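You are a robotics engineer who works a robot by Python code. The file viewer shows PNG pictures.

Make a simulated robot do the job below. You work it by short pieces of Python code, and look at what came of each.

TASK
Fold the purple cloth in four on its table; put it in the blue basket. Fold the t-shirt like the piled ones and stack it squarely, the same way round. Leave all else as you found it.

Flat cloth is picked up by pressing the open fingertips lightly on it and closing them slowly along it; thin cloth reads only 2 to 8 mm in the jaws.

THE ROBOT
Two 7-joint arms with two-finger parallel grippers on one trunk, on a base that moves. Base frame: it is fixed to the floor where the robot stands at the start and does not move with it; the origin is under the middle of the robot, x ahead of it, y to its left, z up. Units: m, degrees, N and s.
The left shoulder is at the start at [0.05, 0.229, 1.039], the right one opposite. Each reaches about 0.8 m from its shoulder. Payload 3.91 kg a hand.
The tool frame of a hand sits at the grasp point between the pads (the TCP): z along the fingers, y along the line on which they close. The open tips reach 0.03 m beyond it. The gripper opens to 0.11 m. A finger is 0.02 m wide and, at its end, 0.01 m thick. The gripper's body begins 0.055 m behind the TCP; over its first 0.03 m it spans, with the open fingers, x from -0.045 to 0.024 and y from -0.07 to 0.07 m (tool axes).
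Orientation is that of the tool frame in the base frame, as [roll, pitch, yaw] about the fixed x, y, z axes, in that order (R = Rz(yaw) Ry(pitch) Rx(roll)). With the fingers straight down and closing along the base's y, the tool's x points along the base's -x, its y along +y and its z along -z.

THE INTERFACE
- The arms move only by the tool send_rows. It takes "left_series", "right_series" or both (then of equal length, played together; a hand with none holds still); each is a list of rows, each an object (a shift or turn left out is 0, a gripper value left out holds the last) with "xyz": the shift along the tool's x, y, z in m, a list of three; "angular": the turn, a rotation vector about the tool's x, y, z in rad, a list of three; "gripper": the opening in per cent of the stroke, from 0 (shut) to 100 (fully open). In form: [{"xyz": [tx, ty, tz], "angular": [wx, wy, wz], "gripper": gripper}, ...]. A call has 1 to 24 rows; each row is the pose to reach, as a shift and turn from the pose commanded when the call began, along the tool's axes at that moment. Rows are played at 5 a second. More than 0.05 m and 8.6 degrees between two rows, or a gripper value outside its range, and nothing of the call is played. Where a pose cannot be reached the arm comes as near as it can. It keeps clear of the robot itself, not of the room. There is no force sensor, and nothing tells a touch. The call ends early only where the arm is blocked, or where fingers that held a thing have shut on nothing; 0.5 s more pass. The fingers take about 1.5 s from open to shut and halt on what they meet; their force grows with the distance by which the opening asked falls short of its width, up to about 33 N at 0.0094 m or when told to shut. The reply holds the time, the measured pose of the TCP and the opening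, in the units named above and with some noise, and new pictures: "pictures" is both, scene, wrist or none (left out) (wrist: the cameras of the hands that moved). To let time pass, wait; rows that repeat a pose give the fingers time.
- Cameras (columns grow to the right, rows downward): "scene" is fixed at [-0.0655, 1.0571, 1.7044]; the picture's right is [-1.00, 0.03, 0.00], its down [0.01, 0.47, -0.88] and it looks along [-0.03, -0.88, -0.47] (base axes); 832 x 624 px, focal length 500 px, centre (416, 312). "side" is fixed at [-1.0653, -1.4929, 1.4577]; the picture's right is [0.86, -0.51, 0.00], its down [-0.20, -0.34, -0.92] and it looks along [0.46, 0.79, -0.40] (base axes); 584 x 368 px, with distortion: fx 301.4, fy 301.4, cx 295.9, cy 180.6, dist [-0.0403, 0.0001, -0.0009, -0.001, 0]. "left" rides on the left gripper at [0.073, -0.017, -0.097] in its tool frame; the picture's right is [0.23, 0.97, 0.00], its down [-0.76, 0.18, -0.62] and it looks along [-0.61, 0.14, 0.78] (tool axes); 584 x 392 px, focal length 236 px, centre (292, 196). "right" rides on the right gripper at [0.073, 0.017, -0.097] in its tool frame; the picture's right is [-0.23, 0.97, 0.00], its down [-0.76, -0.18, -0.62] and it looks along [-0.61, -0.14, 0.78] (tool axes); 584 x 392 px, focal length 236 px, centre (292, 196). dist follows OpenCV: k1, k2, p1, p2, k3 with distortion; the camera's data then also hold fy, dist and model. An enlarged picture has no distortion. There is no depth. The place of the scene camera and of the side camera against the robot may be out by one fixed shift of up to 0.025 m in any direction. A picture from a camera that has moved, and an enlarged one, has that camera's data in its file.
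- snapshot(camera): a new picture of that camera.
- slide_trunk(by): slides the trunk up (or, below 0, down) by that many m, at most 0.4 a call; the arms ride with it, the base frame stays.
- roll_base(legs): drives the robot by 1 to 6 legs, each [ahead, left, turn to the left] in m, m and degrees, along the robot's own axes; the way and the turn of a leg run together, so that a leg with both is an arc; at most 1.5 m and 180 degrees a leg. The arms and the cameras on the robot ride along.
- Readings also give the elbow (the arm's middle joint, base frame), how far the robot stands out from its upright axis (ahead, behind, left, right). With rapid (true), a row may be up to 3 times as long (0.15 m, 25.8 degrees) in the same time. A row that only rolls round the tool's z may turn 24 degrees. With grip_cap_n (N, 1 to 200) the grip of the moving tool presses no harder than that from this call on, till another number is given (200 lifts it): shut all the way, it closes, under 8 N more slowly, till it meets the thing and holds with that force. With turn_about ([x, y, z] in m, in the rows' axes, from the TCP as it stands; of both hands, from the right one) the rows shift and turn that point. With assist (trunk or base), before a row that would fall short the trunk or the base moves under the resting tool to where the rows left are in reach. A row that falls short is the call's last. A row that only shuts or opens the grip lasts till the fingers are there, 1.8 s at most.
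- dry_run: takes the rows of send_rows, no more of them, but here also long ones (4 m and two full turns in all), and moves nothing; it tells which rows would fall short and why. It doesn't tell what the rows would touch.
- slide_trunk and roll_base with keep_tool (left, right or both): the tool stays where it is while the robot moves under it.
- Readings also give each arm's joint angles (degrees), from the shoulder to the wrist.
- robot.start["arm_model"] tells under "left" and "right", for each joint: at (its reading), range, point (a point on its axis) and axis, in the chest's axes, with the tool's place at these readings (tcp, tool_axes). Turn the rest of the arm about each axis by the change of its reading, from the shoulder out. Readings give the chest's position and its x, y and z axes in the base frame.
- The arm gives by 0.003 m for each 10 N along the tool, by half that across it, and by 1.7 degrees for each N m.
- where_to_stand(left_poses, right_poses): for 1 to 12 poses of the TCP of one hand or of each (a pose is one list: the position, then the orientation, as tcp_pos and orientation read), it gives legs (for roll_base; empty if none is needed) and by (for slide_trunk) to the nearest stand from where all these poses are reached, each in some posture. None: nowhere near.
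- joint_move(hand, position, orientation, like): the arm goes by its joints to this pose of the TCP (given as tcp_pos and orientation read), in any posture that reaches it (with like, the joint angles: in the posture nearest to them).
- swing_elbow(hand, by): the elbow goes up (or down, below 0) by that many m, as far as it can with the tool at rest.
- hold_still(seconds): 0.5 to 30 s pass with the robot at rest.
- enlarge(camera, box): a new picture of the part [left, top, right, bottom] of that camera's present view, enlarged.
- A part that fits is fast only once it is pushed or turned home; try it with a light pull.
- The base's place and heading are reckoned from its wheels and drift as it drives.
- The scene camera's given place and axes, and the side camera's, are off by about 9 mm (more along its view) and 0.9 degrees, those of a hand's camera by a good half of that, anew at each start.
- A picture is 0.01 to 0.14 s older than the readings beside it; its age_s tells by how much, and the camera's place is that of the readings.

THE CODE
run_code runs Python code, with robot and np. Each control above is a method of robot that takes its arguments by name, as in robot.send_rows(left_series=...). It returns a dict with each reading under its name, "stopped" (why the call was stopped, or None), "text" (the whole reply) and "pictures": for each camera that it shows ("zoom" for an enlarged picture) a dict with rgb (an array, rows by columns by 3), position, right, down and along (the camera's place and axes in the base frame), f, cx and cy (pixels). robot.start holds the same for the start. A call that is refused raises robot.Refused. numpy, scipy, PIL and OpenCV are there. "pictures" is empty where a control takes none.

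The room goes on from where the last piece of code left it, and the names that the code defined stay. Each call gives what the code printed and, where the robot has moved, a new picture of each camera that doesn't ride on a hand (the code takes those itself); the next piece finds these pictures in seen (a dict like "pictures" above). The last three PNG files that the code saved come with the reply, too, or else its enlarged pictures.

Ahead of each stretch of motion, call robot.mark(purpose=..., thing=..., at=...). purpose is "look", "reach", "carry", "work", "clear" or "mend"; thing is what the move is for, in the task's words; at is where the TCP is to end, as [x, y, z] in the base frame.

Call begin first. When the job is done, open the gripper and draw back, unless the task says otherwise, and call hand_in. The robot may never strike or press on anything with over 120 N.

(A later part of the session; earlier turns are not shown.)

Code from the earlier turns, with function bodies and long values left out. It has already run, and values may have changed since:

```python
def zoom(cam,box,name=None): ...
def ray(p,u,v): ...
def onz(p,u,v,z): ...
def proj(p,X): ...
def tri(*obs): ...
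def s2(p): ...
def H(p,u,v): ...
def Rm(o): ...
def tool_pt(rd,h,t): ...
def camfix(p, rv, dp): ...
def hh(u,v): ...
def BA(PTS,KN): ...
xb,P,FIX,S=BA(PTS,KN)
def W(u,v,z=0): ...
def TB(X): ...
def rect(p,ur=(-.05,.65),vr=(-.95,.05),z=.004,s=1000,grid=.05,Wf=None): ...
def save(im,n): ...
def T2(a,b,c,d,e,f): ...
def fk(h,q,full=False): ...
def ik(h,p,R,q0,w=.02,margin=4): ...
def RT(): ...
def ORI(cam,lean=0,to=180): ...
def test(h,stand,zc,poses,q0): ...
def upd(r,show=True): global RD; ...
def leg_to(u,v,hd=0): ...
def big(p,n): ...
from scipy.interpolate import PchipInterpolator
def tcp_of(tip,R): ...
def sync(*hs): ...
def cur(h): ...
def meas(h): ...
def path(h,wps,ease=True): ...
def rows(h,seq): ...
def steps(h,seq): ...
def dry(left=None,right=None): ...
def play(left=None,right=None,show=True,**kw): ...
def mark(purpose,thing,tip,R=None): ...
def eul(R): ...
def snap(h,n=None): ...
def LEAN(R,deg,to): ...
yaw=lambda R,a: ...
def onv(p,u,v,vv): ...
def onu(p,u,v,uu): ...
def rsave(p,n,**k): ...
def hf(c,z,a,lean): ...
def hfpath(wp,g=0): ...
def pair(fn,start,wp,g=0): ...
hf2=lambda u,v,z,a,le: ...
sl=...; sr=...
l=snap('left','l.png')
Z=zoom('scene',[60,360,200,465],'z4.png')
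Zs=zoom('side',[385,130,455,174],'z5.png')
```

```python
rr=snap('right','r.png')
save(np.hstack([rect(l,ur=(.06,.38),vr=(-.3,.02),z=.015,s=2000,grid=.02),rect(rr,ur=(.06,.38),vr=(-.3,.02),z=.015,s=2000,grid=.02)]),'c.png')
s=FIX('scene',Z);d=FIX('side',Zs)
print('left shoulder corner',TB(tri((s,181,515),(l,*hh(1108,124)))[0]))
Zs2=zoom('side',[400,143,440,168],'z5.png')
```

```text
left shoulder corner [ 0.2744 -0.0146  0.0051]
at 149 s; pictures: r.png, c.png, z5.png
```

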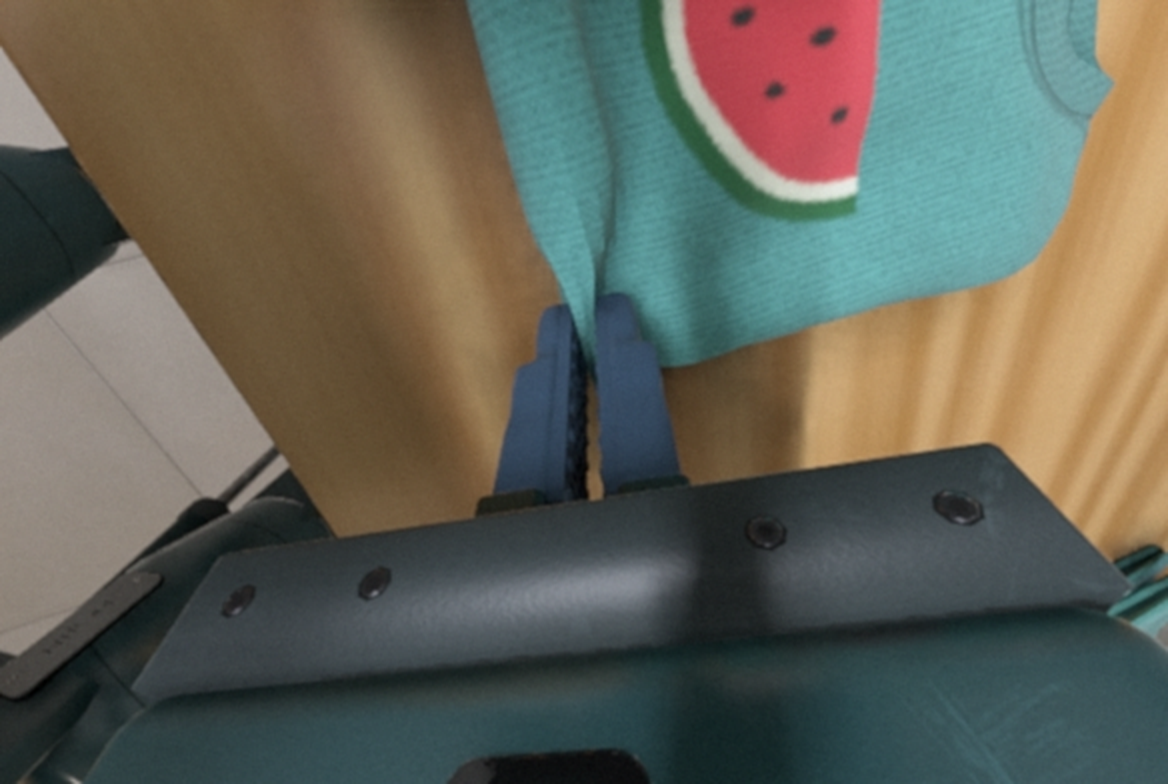

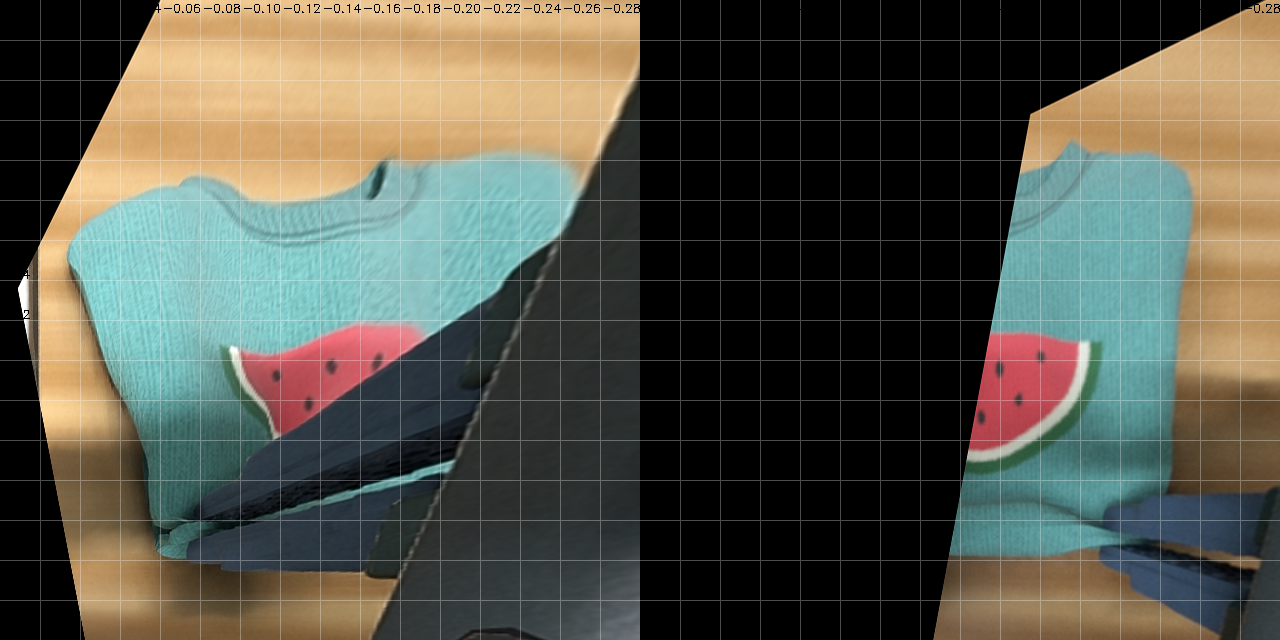

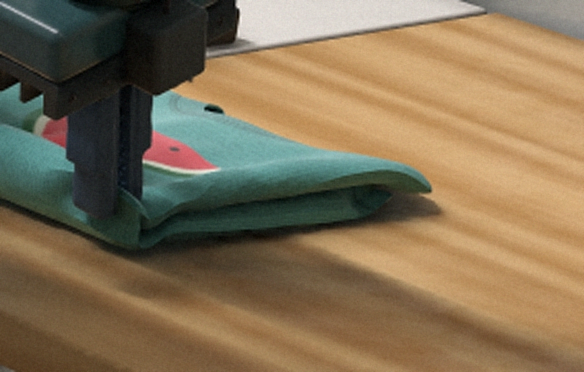

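```python
HW=.0675
sl,sr=pair(hf2,(.112,-.15,.020,90,17),[(3,.112,-.15,.030,90,15),(3,.125,-.148,.07,90,10),(7,.29,-.137,.075,90,0)])
gs=[.015,.026,.034]+[.034]*10
sl=[(a,b,g) for (a,b,_),g in zip(sl,gs)];sr=[(a,b,g) for (a,b,_),g in zip(sr,gs)]
dry(sl,sr)
mark('clear','t-shirt',(.125,-.215,.07))
play(sl[:6],sr[:6],show=False)
mark('mend','t-shirt',(.29,-.205,.075))
play(sl[6:],sr[6:])
l=snap('left');rr=snap('right')
save(np.hstack([rect(l,ur=(.06,.38),vr=(-.3,.02),z=.015,s=2000,grid=.02),rect(rr,ur=(.06,.38),vr=(-.3,.02),z=.015,s=2000,grid=.02)]),'c.png')
Z=zoom('scene',[70,375,190,465],'z4.png');Zs=zoom('side',[388,138,443,173],'z5.png')
```

```text
left 13 (np.float64(0.036), np.float64(1.9))
right 13 (np.float64(0.036), np.float64(1.9))
every row is in reach
t 152.5 stopped None base [0.2793, -0.206, -5.9] chest [0.2768, -0.2057, 1.1875]
  left tip [ 0.2904 -0.0691  0.0753] ori [-180.0, 6.0, 83.9] gap 0.0344 q [71.2, 39.5, -84.8, 80.3, -98.5, 77.0, 130.3]
  right tip [ 0.2899 -0.2041  0.0756] ori [-180.0, -8.0, 84.1] gap 0.0342 q [77.6, -2.7, -96.3, 53.7, -92.3, 71.5, -33.7]
    left meas-cmd mm [0.4 0.4 0.3] deg 0.1
    right meas-cmd mm [-0.1  0.4  0.6] deg 0.1
at 152 s; pictures: scene, side, c.png, z4.png, z5.png
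```

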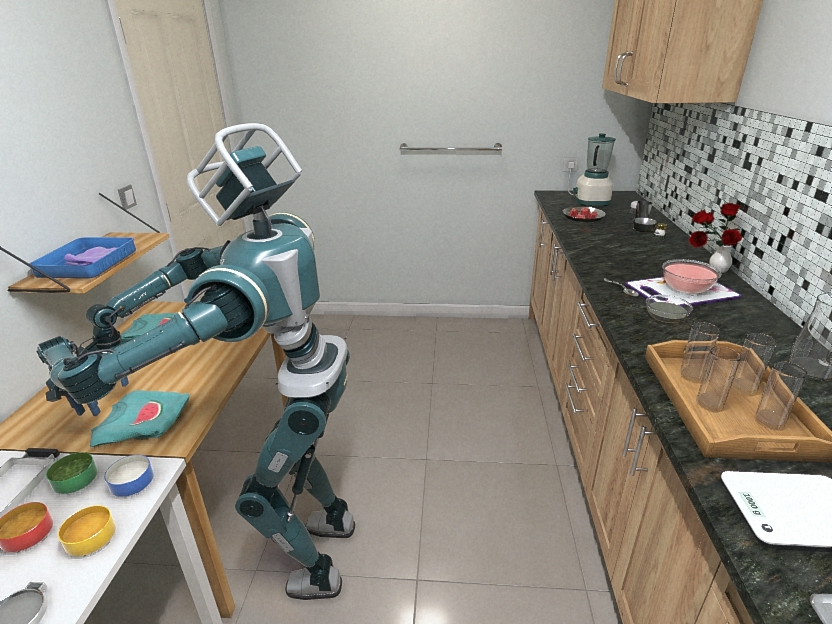

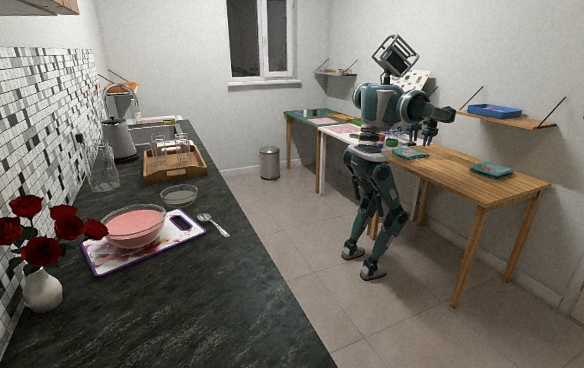

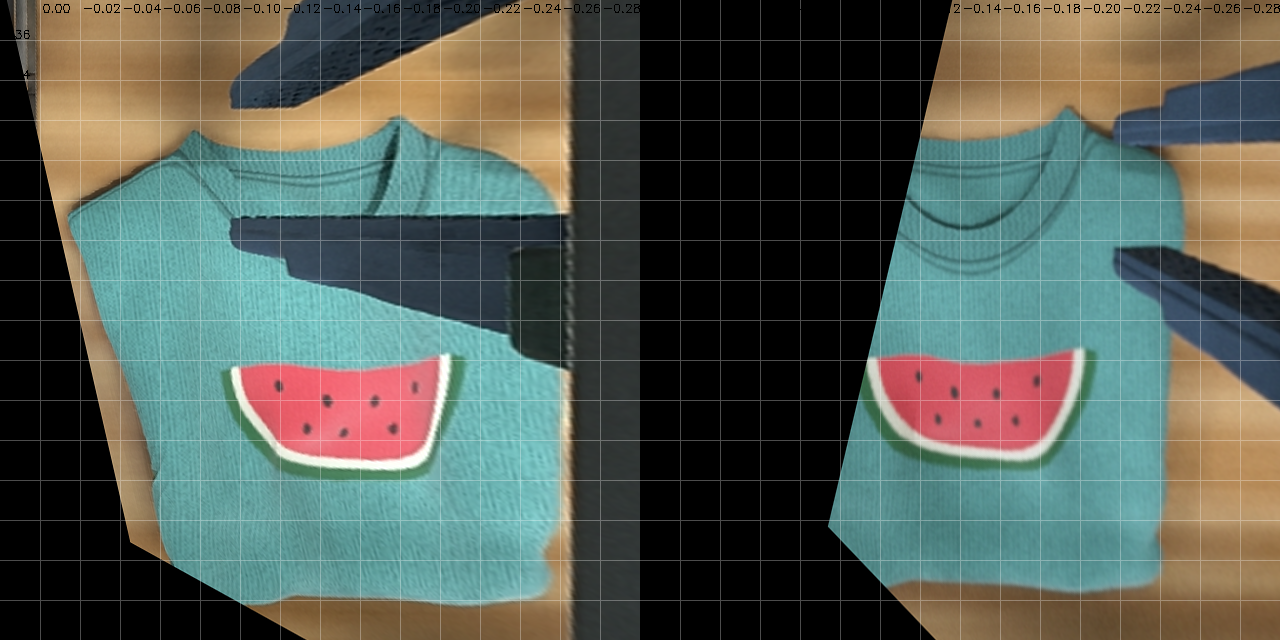

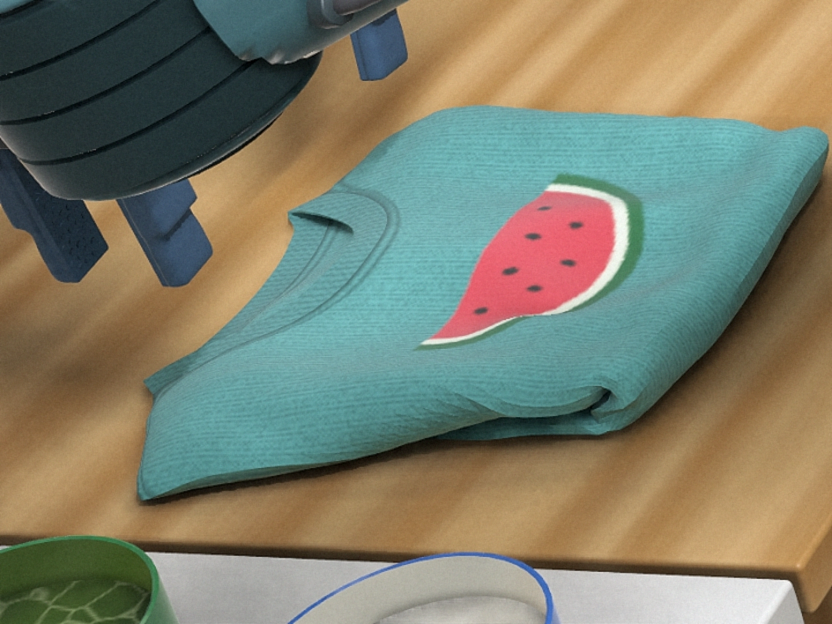

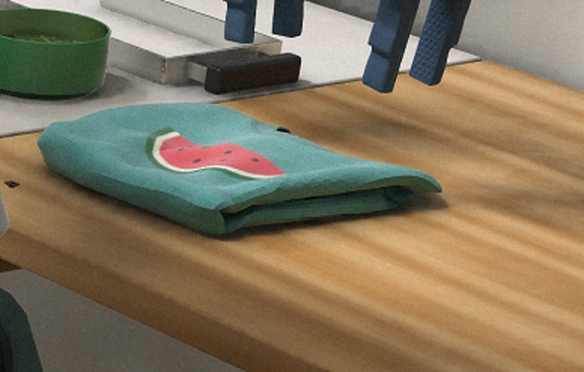

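```python
Zs2=zoom('side',[410,148,434,163],'z5.png');Z2b=zoom('scene',[85,405,135,452],'z4.png')
d=FIX('side',Zs)
for vv in(-.235,-.245):print('hem end',onv(d,412,195,vv),onv(d,408,205,vv),'shoulder',onv(d,441,188,vv),'fold',onv(d,218,225,vv))
for n,a,b in(('neck L',(145,383),(194,131)),):pass
s=FIX('scene',Z)
def ll(u,v,z=.015,o=0): return W(.38-v/2000,.02-(u-o)/2000,z)
for n,sp,hp,p,o in(('neckL',(145,383),(194,131),l,0),('neckR',(290,211),(1068,107),rr,640),('cornerL',(139,497),(68,214),l,0)):
    uv=proj(p,ll(*hp,o=o));X,r_=tri((s,*sp),(p,*uv));print(n,TB(X),r_)
```

```text
hem end [ 0.2823 -0.235   0.0063] [ 0.2802 -0.235  -0.0007] shoulder [ 0.3091 -0.235   0.0076] fold [ 0.1066 -0.235   0.0099]
hem end [ 0.2706 -0.245   0.011 ] [ 0.2685 -0.245   0.0041] shoulder [ 0.2972 -0.245   0.0124] fold [ 0.0961 -0.245   0.0147]
neckL [ 0.3173 -0.0805  0.0058] [0.0011, 0.0011]
neckR [ 0.3291 -0.1957  0.0023] [0.0017, 0.0017]
cornerL [ 0.2736 -0.0141  0.0079] [0.001, 0.001]
at 152 s; pictures: z5.png, z4.png
```

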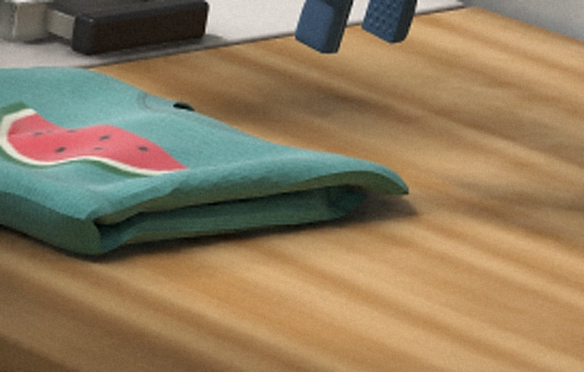

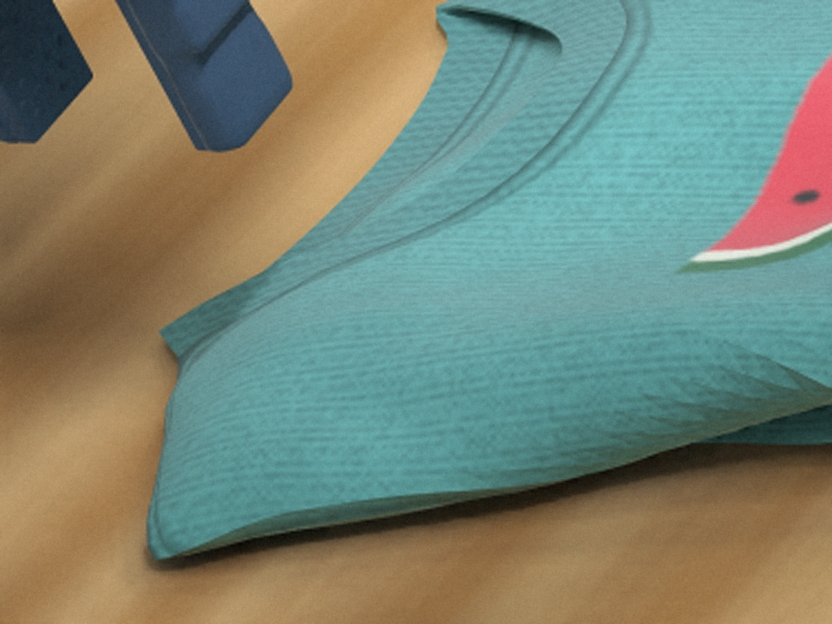

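```python
RLs=ORI(90,5,90);RRs=ORI(90,8,-90)
mark('mend','t-shirt',(.297,-.207,.002))
play(path('left',[(4,(.287,-.069,.012),RLs,.022),(2,(.287,-.069,.002),None,None)]),path('right',[(4,(.297,-.207,.012),RRs,.022),(2,(.297,-.207,.0015),None,None)]))
a=zoom('left',[220,90,380,197],'l.png');b=zoom('right',[215,100,375,207],'r.png');Z=zoom('scene',[80,400,140,450],'z4.png')
```

```text
t 153.9 stopped None base [0.2792, -0.206, -5.9] chest [0.2751, -0.2061, 1.1881]
  left tip [ 0.2871 -0.0688  0.0075] ori [179.8, 5.0, 84.0] gap 0.0223 q [65.1, 36.1, -86.9, 73.8, -102.4, 70.2, 128.4]
  right tip [ 0.2965 -0.2064  0.0074] ori [-179.9, -7.9, 84.1] gap 0.0221 q [70.1, -8.4, -97.8, 38.8, -93.2, 66.1, -42.3]
    left meas-cmd mm [0.1 0.2 5.5] deg 0.2
    right meas-cmd mm [-0.5  0.6  5.9] deg 0.2
at 154 s; pictures: scene, side, l.png, r.png, z4.png
```

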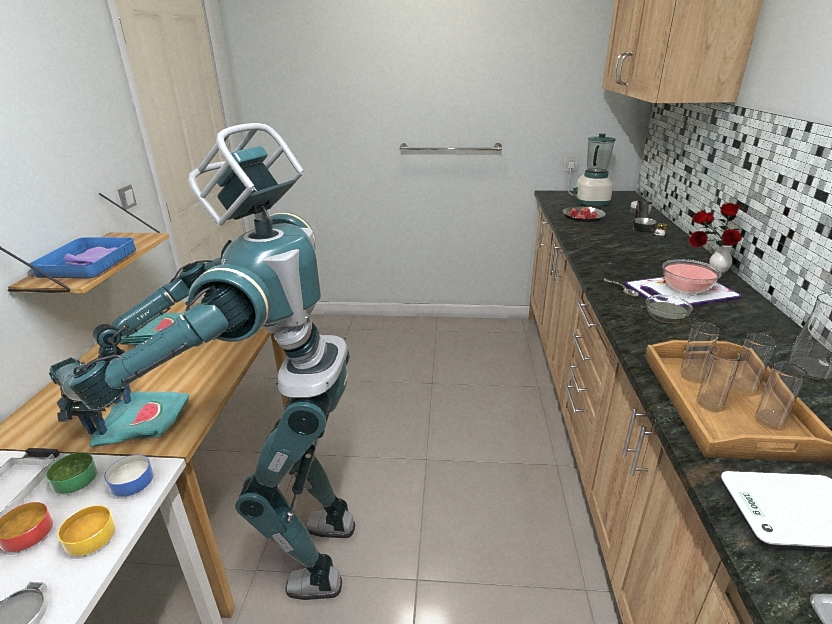

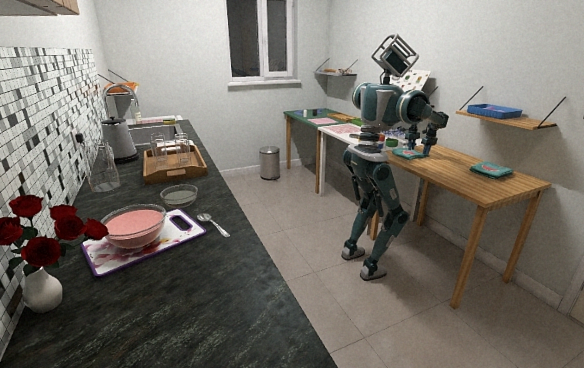

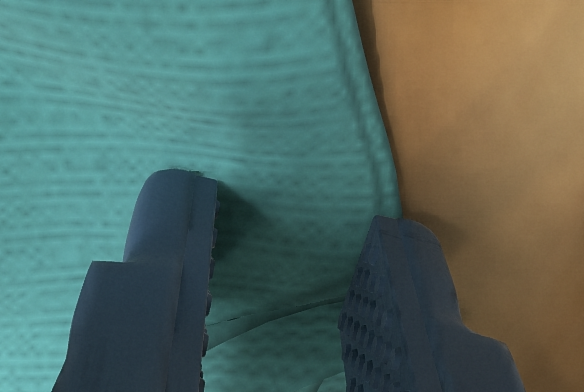

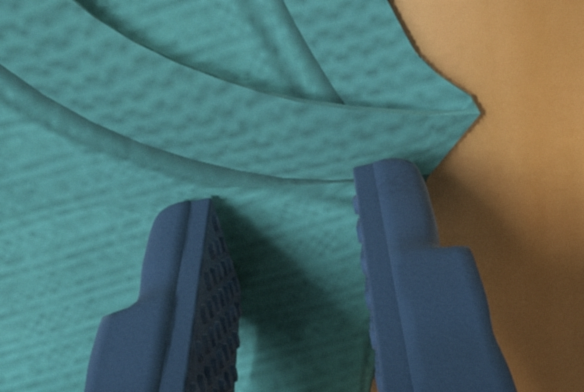

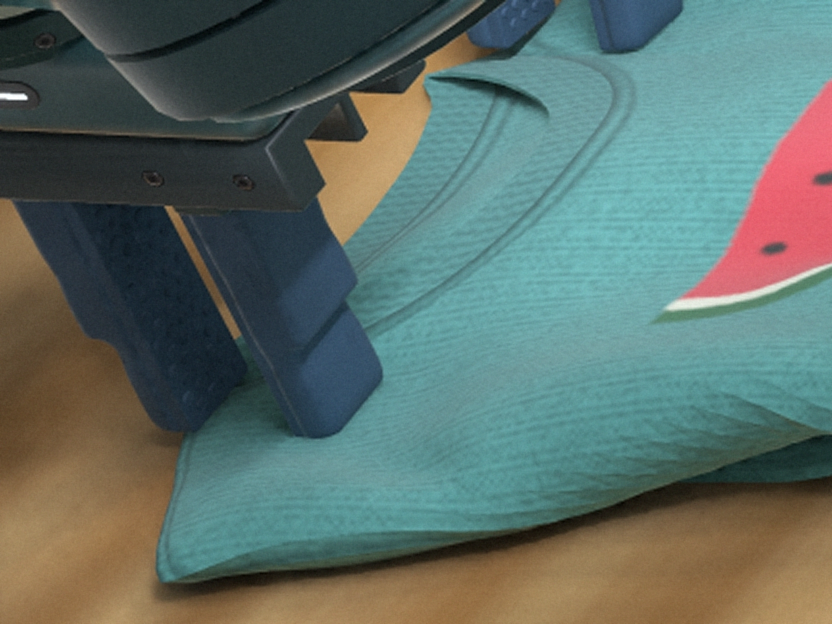

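```python
RLt=LEAN(RLs,8,0);RRt=LEAN(RRs,8,0)
sl=path('left',[(2,(.287,-.069,.003),RLt,.022)]);sr=path('right',[(2,(.297,-.207,.0025),RRt,.022)])
dry(sl,sr)
mark('mend','t-shirt',(.291,-.207,.003),RRt)
play(sl,sr)
play(path('left',[(4,(.281,-.069,.0035),None,0),(1,None,None,0)]),path('right',[(4,(.291,-.207,.003),None,0),(1,None,None,0)]))
a=zoom('left',[220,90,380,197],'l.png');b=zoom('right',[215,100,375,207],'r.png');Z=zoom('scene',[80,400,140,450],'z4.png')
```

```text
left 2 (np.float64(0.002), np.float64(4.0))
right 2 (np.float64(0.002), np.float64(4.0))
every row is in reach
t 156.1 stopped None base [0.2793, -0.2061, -5.9] chest [0.2759, -0.206, 1.1874]
  left tip [ 0.2875 -0.0692  0.0057] ori [-172.0, 4.9, 84.6] gap 0.0223 q [66.0, 30.6, -86.2, 62.8, -95.9, 77.3, 121.8]
  right tip [ 0.2956 -0.2081  0.0059] ori [-172.0, -8.0, 82.7] gap 0.0221 q [71.5, -23.8, -143.5, 7.5, -34.5, 70.9, -63.0]
    left meas-cmd mm [ 0.5 -0.2  2.7] deg 0.1
    right meas-cmd mm [-1.4 -1.1  3.4] deg 0.2
t 157.9 stopped None base [0.2793, -0.206, -5.9] chest [0.2759, -0.206, 1.1879]
  left tip [ 0.2818 -0.0687  0.0071] ori [-172.1, 5.1, 84.7] gap 0.0 q [65.8, 31.9, -86.2, 65.1, -96.1, 76.9, 122.9]
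  right tip [ 0.2916 -0.2063  0.0058] ori [-172.1, -8.0, 82.8] gap 0.0 q [75.0, -20.4, -136.5, 17.8, -41.6, 66.9, -58.7]
    left meas-cmd mm [0.8 0.3 3.6] deg 0.2
    right meas-cmd mm [0.6 0.7 2.8] deg 0.2
at 158 s; pictures: scene, side, l.png, r.png, z4.png
```

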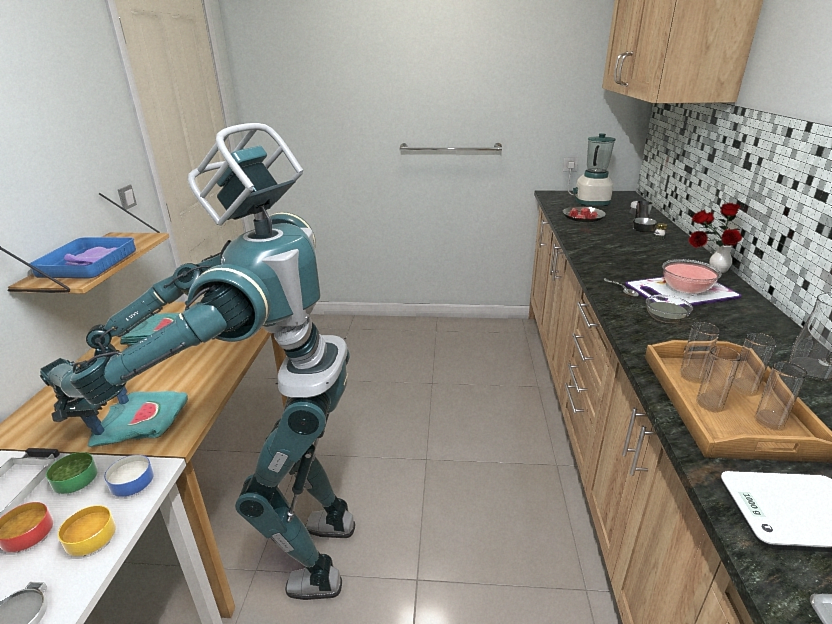

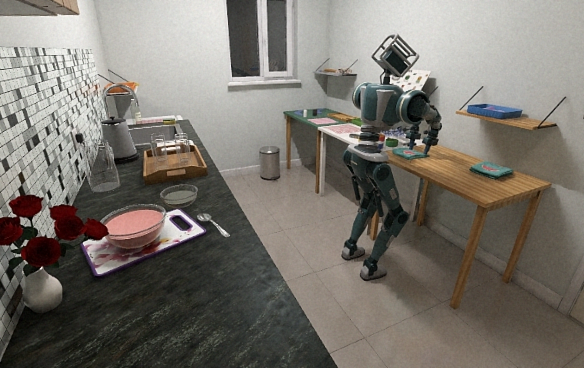

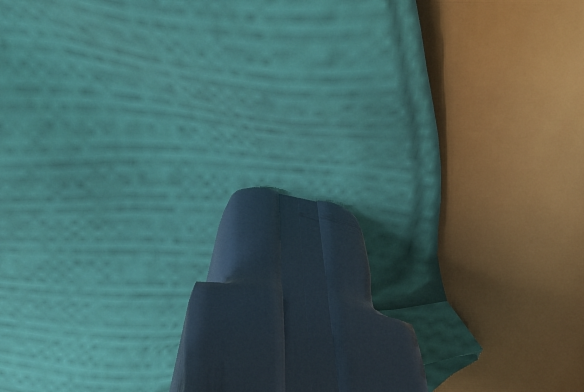

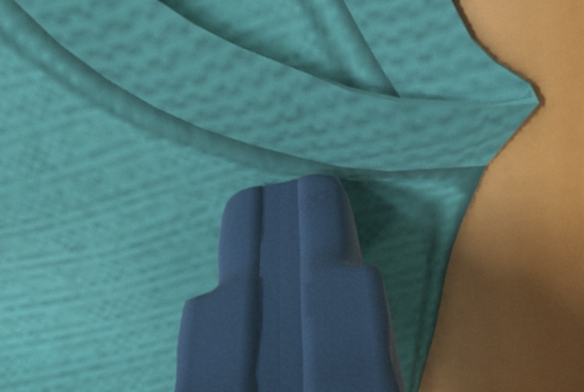

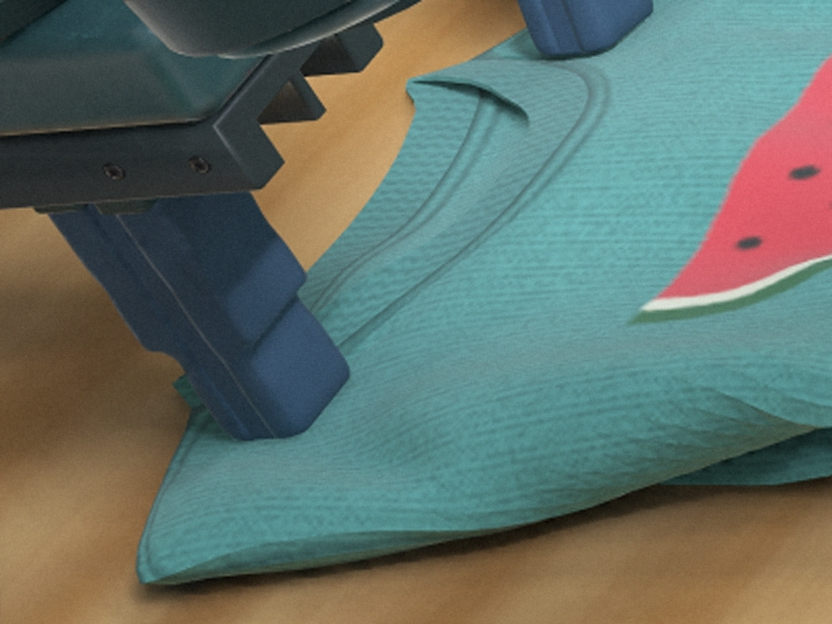

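```python
mark('mend','t-shirt',(.275,-.225,.05))
sl=path('left',[(2,(.279,-.067,.028),LEAN(RLs,5,0),.015),(7,(.272,-.048,.055),ORI(38,2,90),.04)])
sr=path('right',[(2,(.287,-.209,.028),LEAN(RRs,4,0),.015),(7,(.272,-.232,.055),ORI(38,6,-90),.04)])
dry(sl,sr)
play(sl,sr)
r=upd(robot.slide_trunk(by=-.09,keep_tool='both'));sync();print(r['left_elbow'],r['right_elbow'])
l=snap('left');rr=snap('right')
save(np.hstack([rect(l,ur=(.2,.36),vr=(-.16,.02),z=.006,s=3000,grid=.02),rect(rr,ur=(.2,.36),vr=(-.3,-.12),z=.006,s=3000,grid=.02)]),'c.png')
Z=zoom('scene',[70,375,190,465],'z4.png');save(rect(FIX('scene',Z),ur=(.06,.36),vr=(-.3,.02),z=.006,s=2500,grid=.02),'a.png')
```

```text
left 9 (np.float64(0.014), np.float64(7.5))
right 9 (np.float64(0.015), np.float64(7.4))
every row is in reach
t 160.4 stopped None base [0.2793, -0.206, -5.9] chest [0.2772, -0.2056, 1.1875]
  left tip [ 0.2724 -0.0476  0.0548] ori [178.6, 1.3, 31.9] gap 0.0403 q [70.8, 42.1, -88.6, 83.8, -101.5, 75.9, 80.8]
  right tip [ 0.2719 -0.2309  0.0554] ori [-175.1, -3.7, 31.7] gap 0.0401 q [92.6, -4.4, -128.3, 62.4, -63.1, 52.7, 18.9]
    left meas-cmd mm [ 0.4  0.4 -0.2] deg 0.2
    right meas-cmd mm [-0.1  1.1  0.4] deg 0.2
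t 162.4 stopped None base [0.2793, -0.206, -5.9] chest [0.2771, -0.2057, 1.0976]
  left tip [ 0.2718 -0.0478  0.0558] ori [178.5, 1.4, 32.0] gap 0.0403 q [79.7, 45.1, -85.9, 90.0, -95.8, 85.5, 83.0]
  right tip [ 0.272  -0.2309  0.056 ] ori [-175.0, -3.8, 31.8] gap 0.0401 q [102.8, -0.7, -123.1, 69.3, -60.4, 59.6, 20.5]
[0.6021, 0.1961, 1.0569] [0.607, -0.4508, 1.1561]
at 162 s; pictures: scene, side, c.png, z4.png, a.png
```

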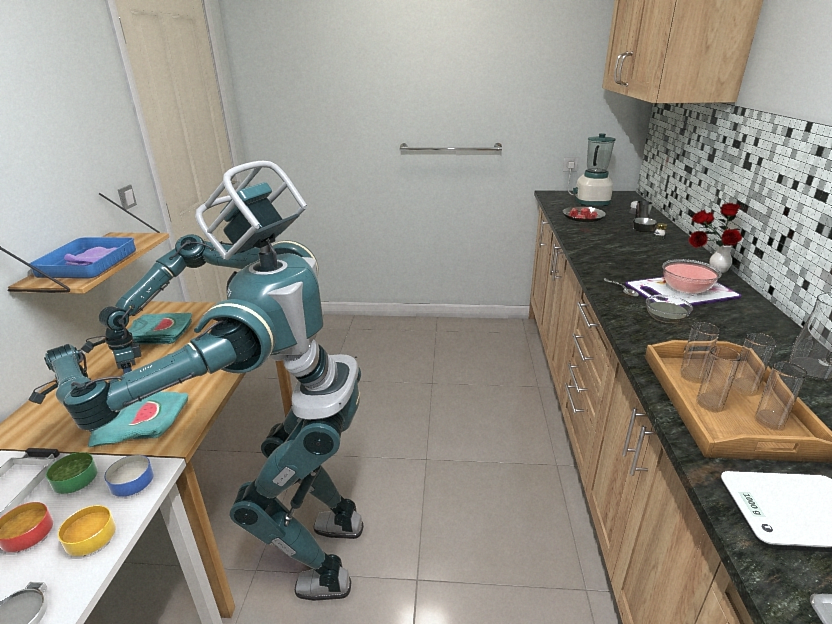

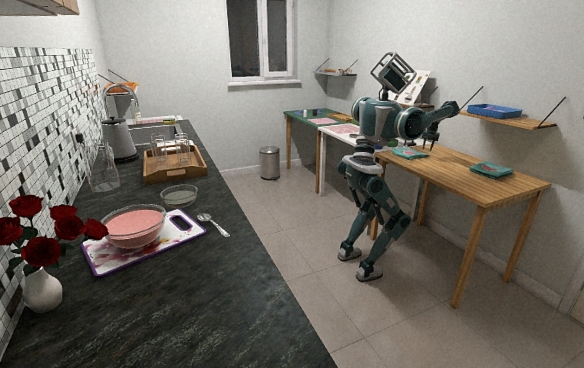

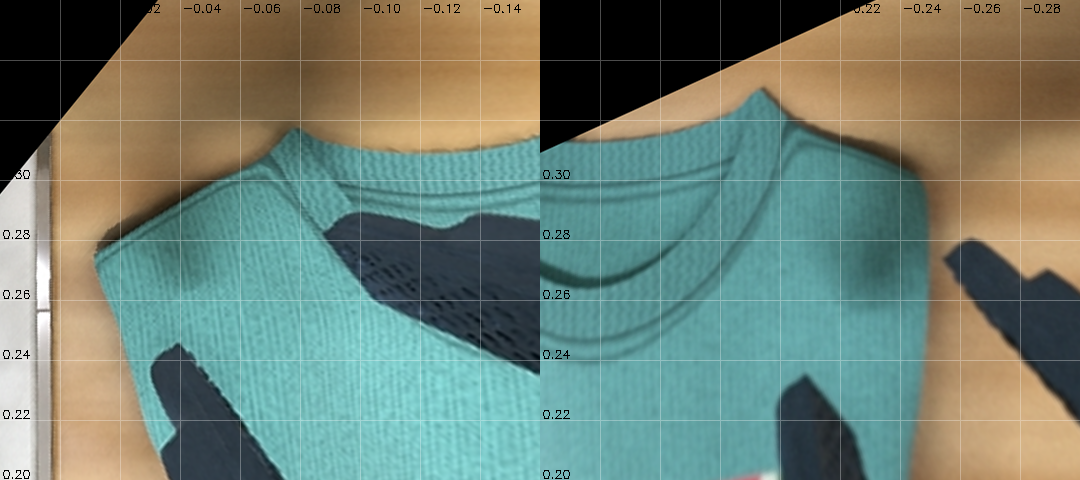

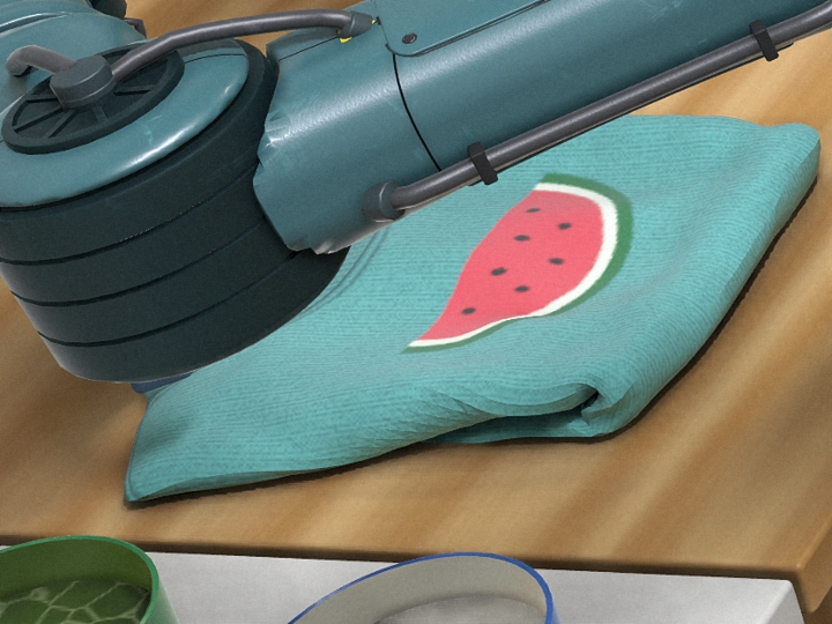

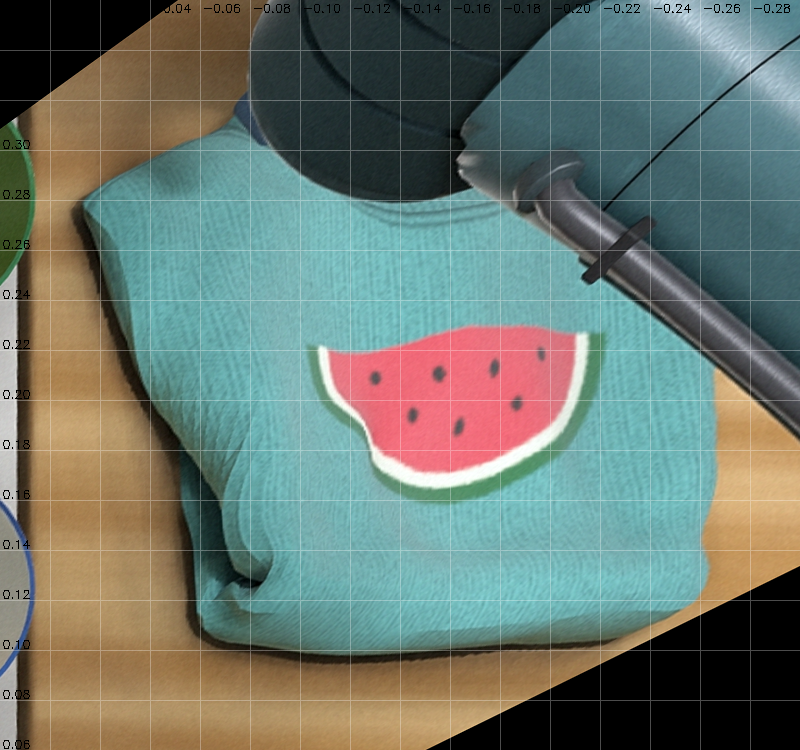

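```python
Rr=ORI(-18);Rl=ORI(25)
sr=path('right',[(7,(.305,-.215,.022),Rr,.04),(2,(.308,-.211,.007),None,None),(2,(.308,-.211,0),None,None)])
sl=path('left',[(7,(.285,-.025,.05),Rl,.04),(4,None,None,None)])
dry(sl+[((.285,-.025,.05),Rl,.04),((.296,-.061,.0005),Rl,.04)],sr+[((.308,-.211,.004),LEAN(Rr,18,-108),0)]*2)
mark('mend','t-shirt',(.308,-.211,0),Rr)
play(sl,sr)
b=zoom('right',[195,90,395,224],'r.png')
```

```text
left 13 (np.float64(0.062), np.float64(1.9))
right 13 (np.float64(0.01), np.float64(18.0))
every row is in reach
t 164.9 stopped None base [0.2793, -0.206, -5.9] chest [0.2763, -0.2057, 1.0975]
  left tip [ 0.2847 -0.0253  0.05  ] ori [179.9, -0.1, 19.1] gap 0.0403 q [79.9, 45.0, -86.9, 86.1, -96.9, 85.3, 66.3]
  right tip [ 0.308  -0.2118  0.0035] ori [179.4, -0.2, -24.1] gap 0.0401 q [89.2, -13.8, -121.8, 40.7, -65.8, 69.8, 68.2]
    left meas-cmd mm [-0.3 -0.3  0. ] deg 0.2
    right meas-cmd mm [-0.  -0.8  3.5] deg 0.6
at 165 s; pictures: scene, side, r.png
```

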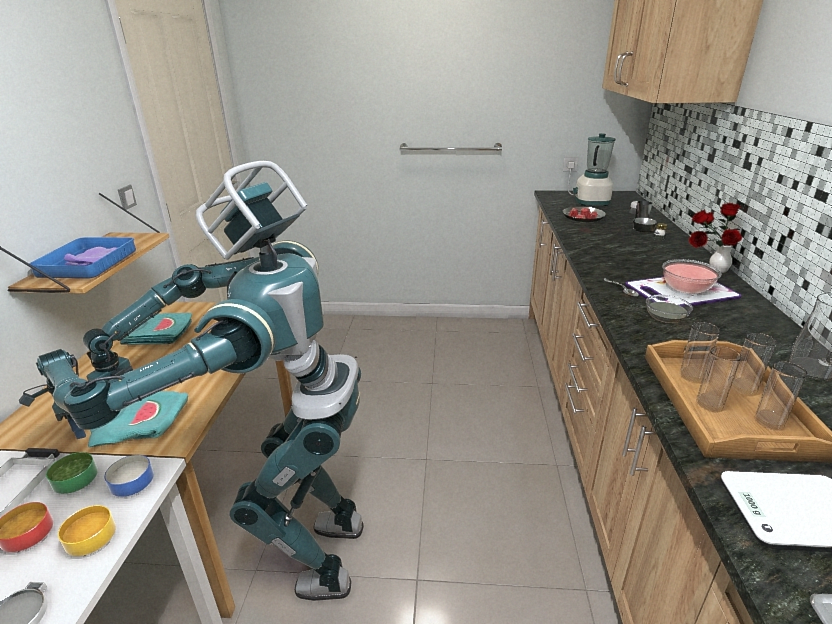

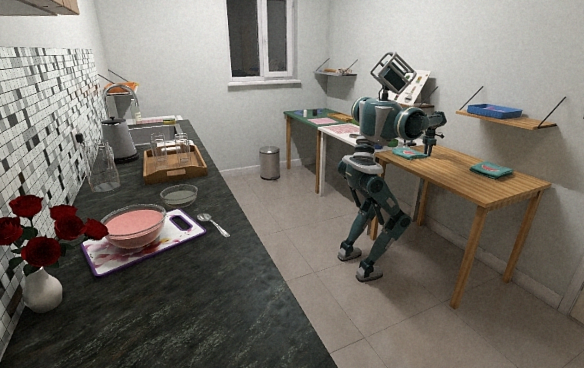

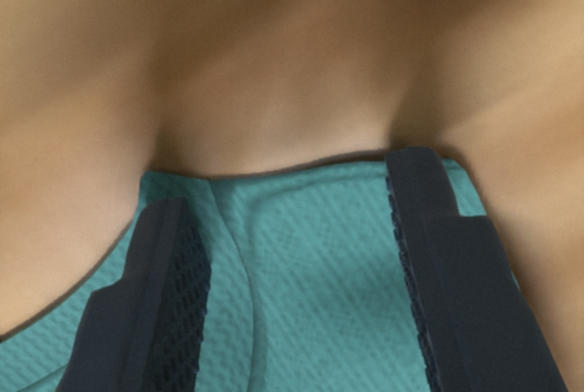

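```python
play(right=path('right',[(5,None,None,0)]))
b=zoom('right',[195,90,395,224],'r.png')
l=snap('left');save(rect(l,ur=(.2,.36),vr=(-.16,.02),z=.006,s=3000,grid=.02),'c.png')
```

```text
t 171.7 stopped None base [0.2793, -0.206, -5.9] chest [0.2764, -0.2058, 1.0973]
  left tip [ 0.2848 -0.0253  0.0499] ori [179.9, -0.1, 19.1] gap 0.0403 q [79.9, 45.1, -86.9, 86.1, -96.9, 85.3, 66.3]
  right tip [ 0.3089 -0.2124  0.003 ] ori [179.5, -0.3, -24.0] gap 0.0047 q [89.2, -13.8, -121.8, 40.7, -66.0, 69.7, 68.2]
    right meas-cmd mm [ 0.9 -1.4  3. ] deg 0.6
at 172 s; pictures: scene, side, r.png, c.png
```

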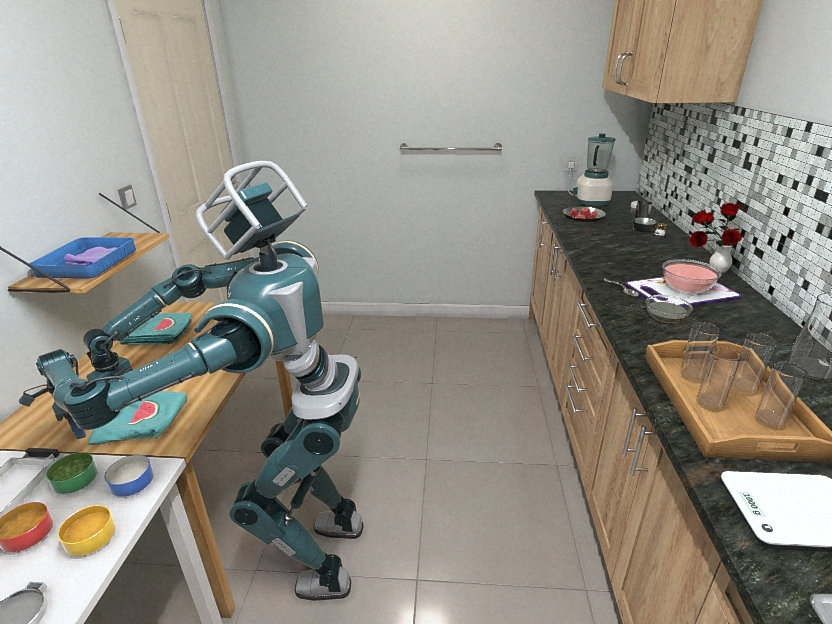

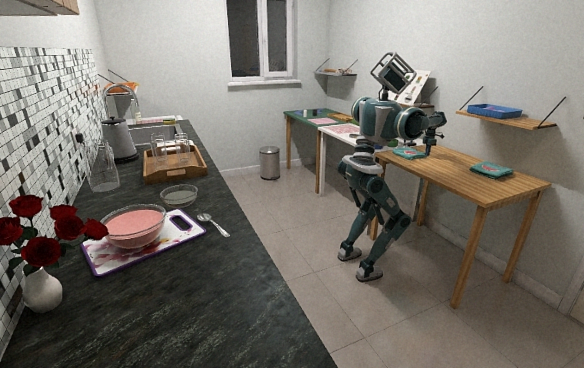

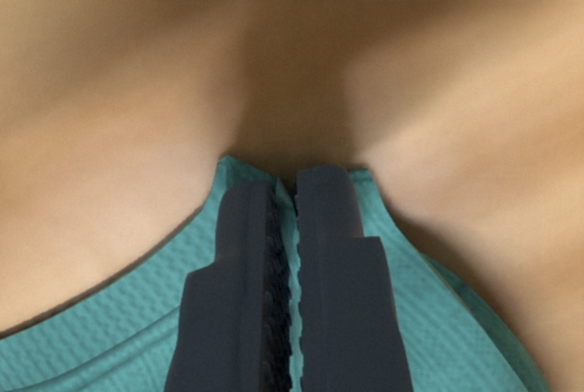

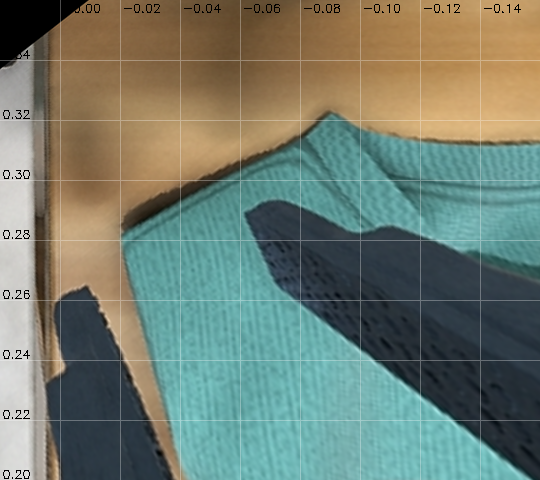

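```python
Rr2=LEAN(Rr,28,-108)
sr=path('right',[(5,(.309,-.209,.011),Rr2,0),(4,None,None,0)])
sl=path('left',[(5,(.298,-.060,.025),Rl,.04),(2,(.301,-.071,.008),None,None),(2,(.301,-.071,.0008),None,None)])
dry(sl+[((.301,-.08,.0008),Rl,0)],sr+[sr[-1]])
mark('mend','t-shirt',(.301,-.071,0),Rl)
play(sl,sr)
a=zoom('left',[195,90,395,224],'l.png')
```

```text
left 10 (np.float64(0.011), np.float64(0.0))
right 10 (np.float64(0.004), np.float64(5.6))
every row is in reach
t 174.3 stopped None base [0.2793, -0.206, -5.9] chest [0.2762, -0.2058, 1.0974]
  left tip [ 0.3016 -0.0711  0.0044] ori [-180.0, -0.1, 19.1] gap 0.0403 q [76.1, 35.7, -88.4, 78.2, -99.8, 81.4, 68.3]
  right tip [ 0.3092 -0.2098  0.0101] ori [-152.3, -0.2, -24.0] gap 0.0041 q [90.6, 8.3, -117.2, 71.0, -71.2, 37.8, 72.5]
    left meas-cmd mm [ 0.6 -0.1  3.6] deg 0.1
    right meas-cmd mm [ 0.2 -0.8 -0.9] deg 0.4
at 175 s; pictures: scene, side, l.png
```

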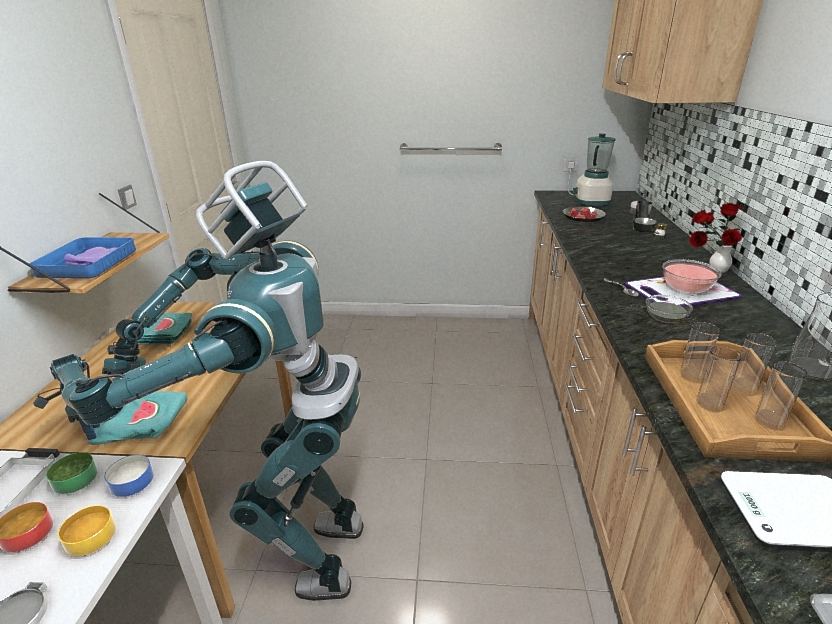

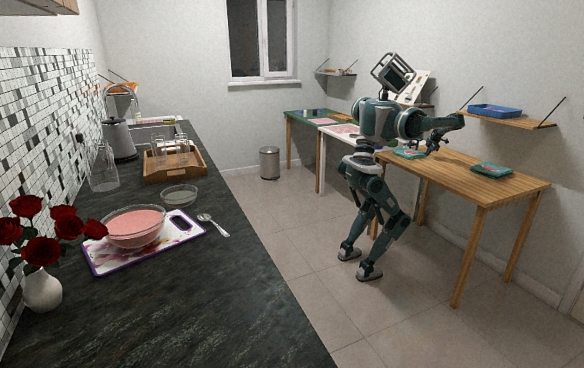

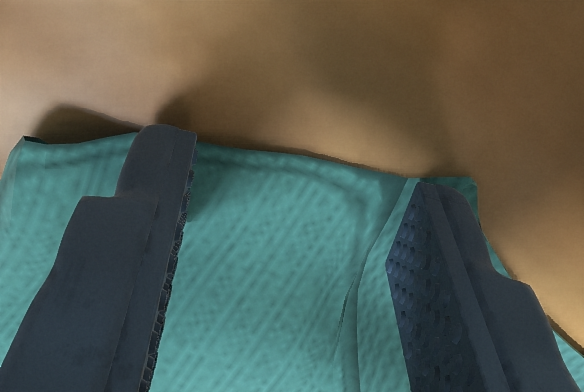

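```python
play(left=path('left',[(7,(.305,-.081,.001),None,0),(1,None,None,0)]))
a=zoom('left',[195,90,395,224],'l.png');Z=zoom('scene',[70,375,190,465],'z4.png')
```

```text
t 179.3 stopped None base [0.2793, -0.206, -5.9] chest [0.2762, -0.2057, 1.0973]
  left tip [ 0.3064 -0.081   0.0043] ori [-179.8, -0.2, 19.1] gap 0.0032 q [76.2, 33.8, -88.4, 76.7, -100.0, 81.5, 68.7]
  right tip [ 0.3092 -0.2099  0.0101] ori [-152.3, -0.2, -24.0] gap 0.0041 q [90.6, 8.4, -117.2, 71.1, -71.2, 37.8, 72.5]
    left meas-cmd mm [1.4 0.  3.3] deg 0.3
at 181 s; pictures: scene, side, l.png, z4.png
```

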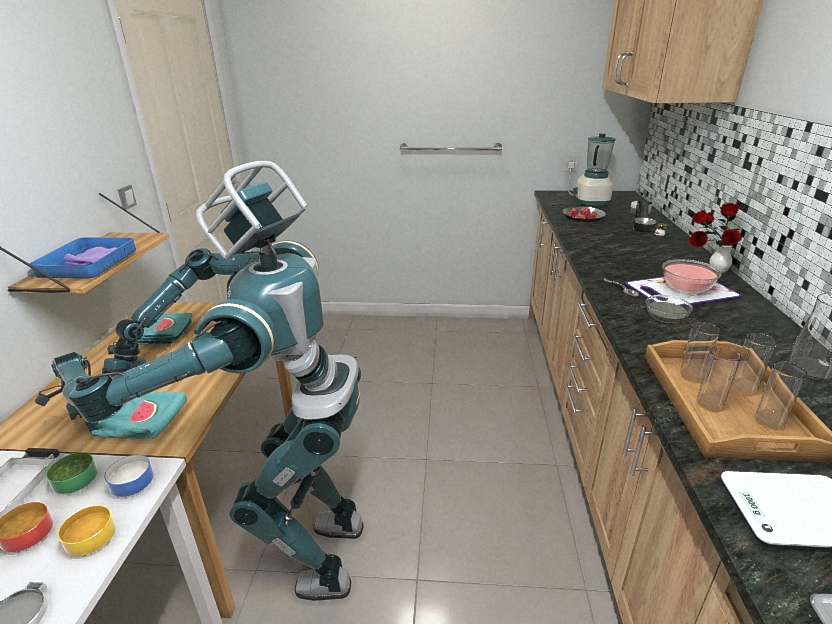

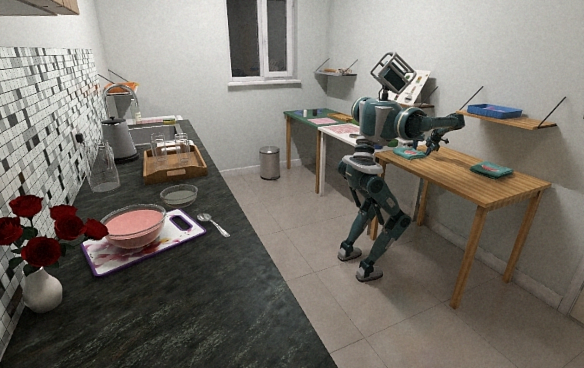

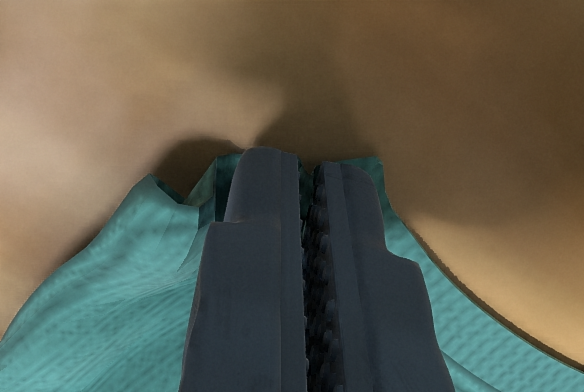

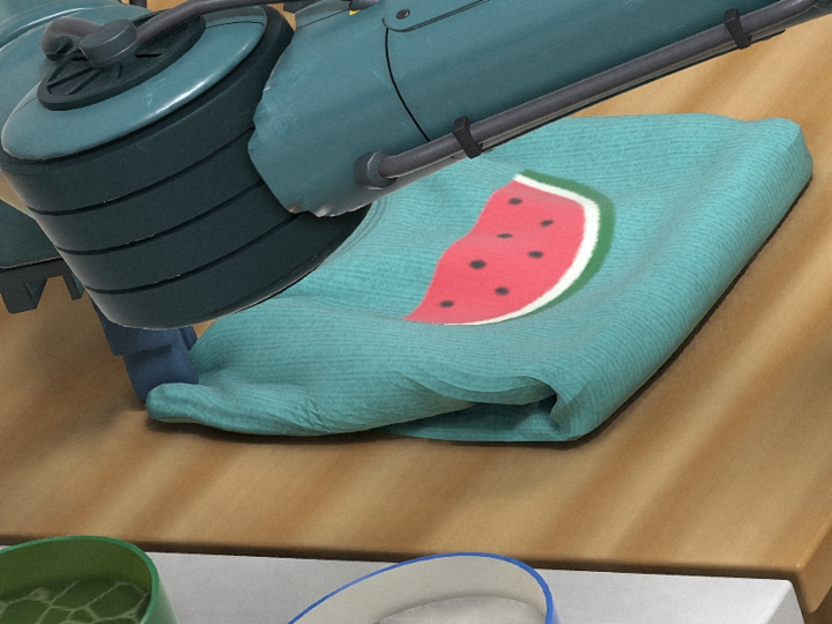

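```python
def OL(y,o,le): return LEAN(ORI(y,o,90+y),le,180)
def OR(y,o,le): return LEAN(ORI(-y,o,-90-y),le,180)
sl=path('left',[(3,(.301,-.082,.035),OL(22,6,2),0),(4,(.272,-.085,.105),OL(14,13,8),0),(4,(.205,-.086,.172),OL(10,14,12),0),(4,(.115,-.086,.198),OL(10,14,14),0)])
sr=path('right',[(3,(.304,-.211,.038),OR(17,24,2),0),(4,(.274,-.214,.106),OR(13,16,8),0),(4,(.206,-.215,.172),OR(10,14,12),0),(4,(.116,-.215,.198),OR(10,14,14),0)])
dry(sl,sr)
mark('mend','t-shirt',(.116,-.215,.198))
play(sl,sr)
l=snap('left','l.png');rr=snap('right','r.png');Zs=zoom('side',[380,112,455,170],'z5.png')
```

```text
left 15 (np.float64(0.026), np.float64(3.3))
right 15 (np.float64(0.026), np.float64(2.4))
every row is in reach
t 184.8 stopped None base [0.2793, -0.206, -5.9] chest [0.2772, -0.2056, 1.0985]
  left tip [ 0.115  -0.0857  0.1968] ori [163.6, -13.9, 4.5] gap 0.0031 q [88.2, 70.0, -71.5, 139.9, -88.2, 82.9, 79.3]
  right tip [ 0.1163 -0.215   0.1966] ori [-164.0, -14.0, -16.2] gap 0.0041 q [132.2, 8.5, -112.6, 118.8, -77.9, 49.8, 113.3]
    left meas-cmd mm [-0.   0.3 -1.2] deg 0.2
    right meas-cmd mm [ 0.3 -0.  -1.4] deg 0.5
at 185 s; pictures: scene, side, l.png, r.png, z5.png
```

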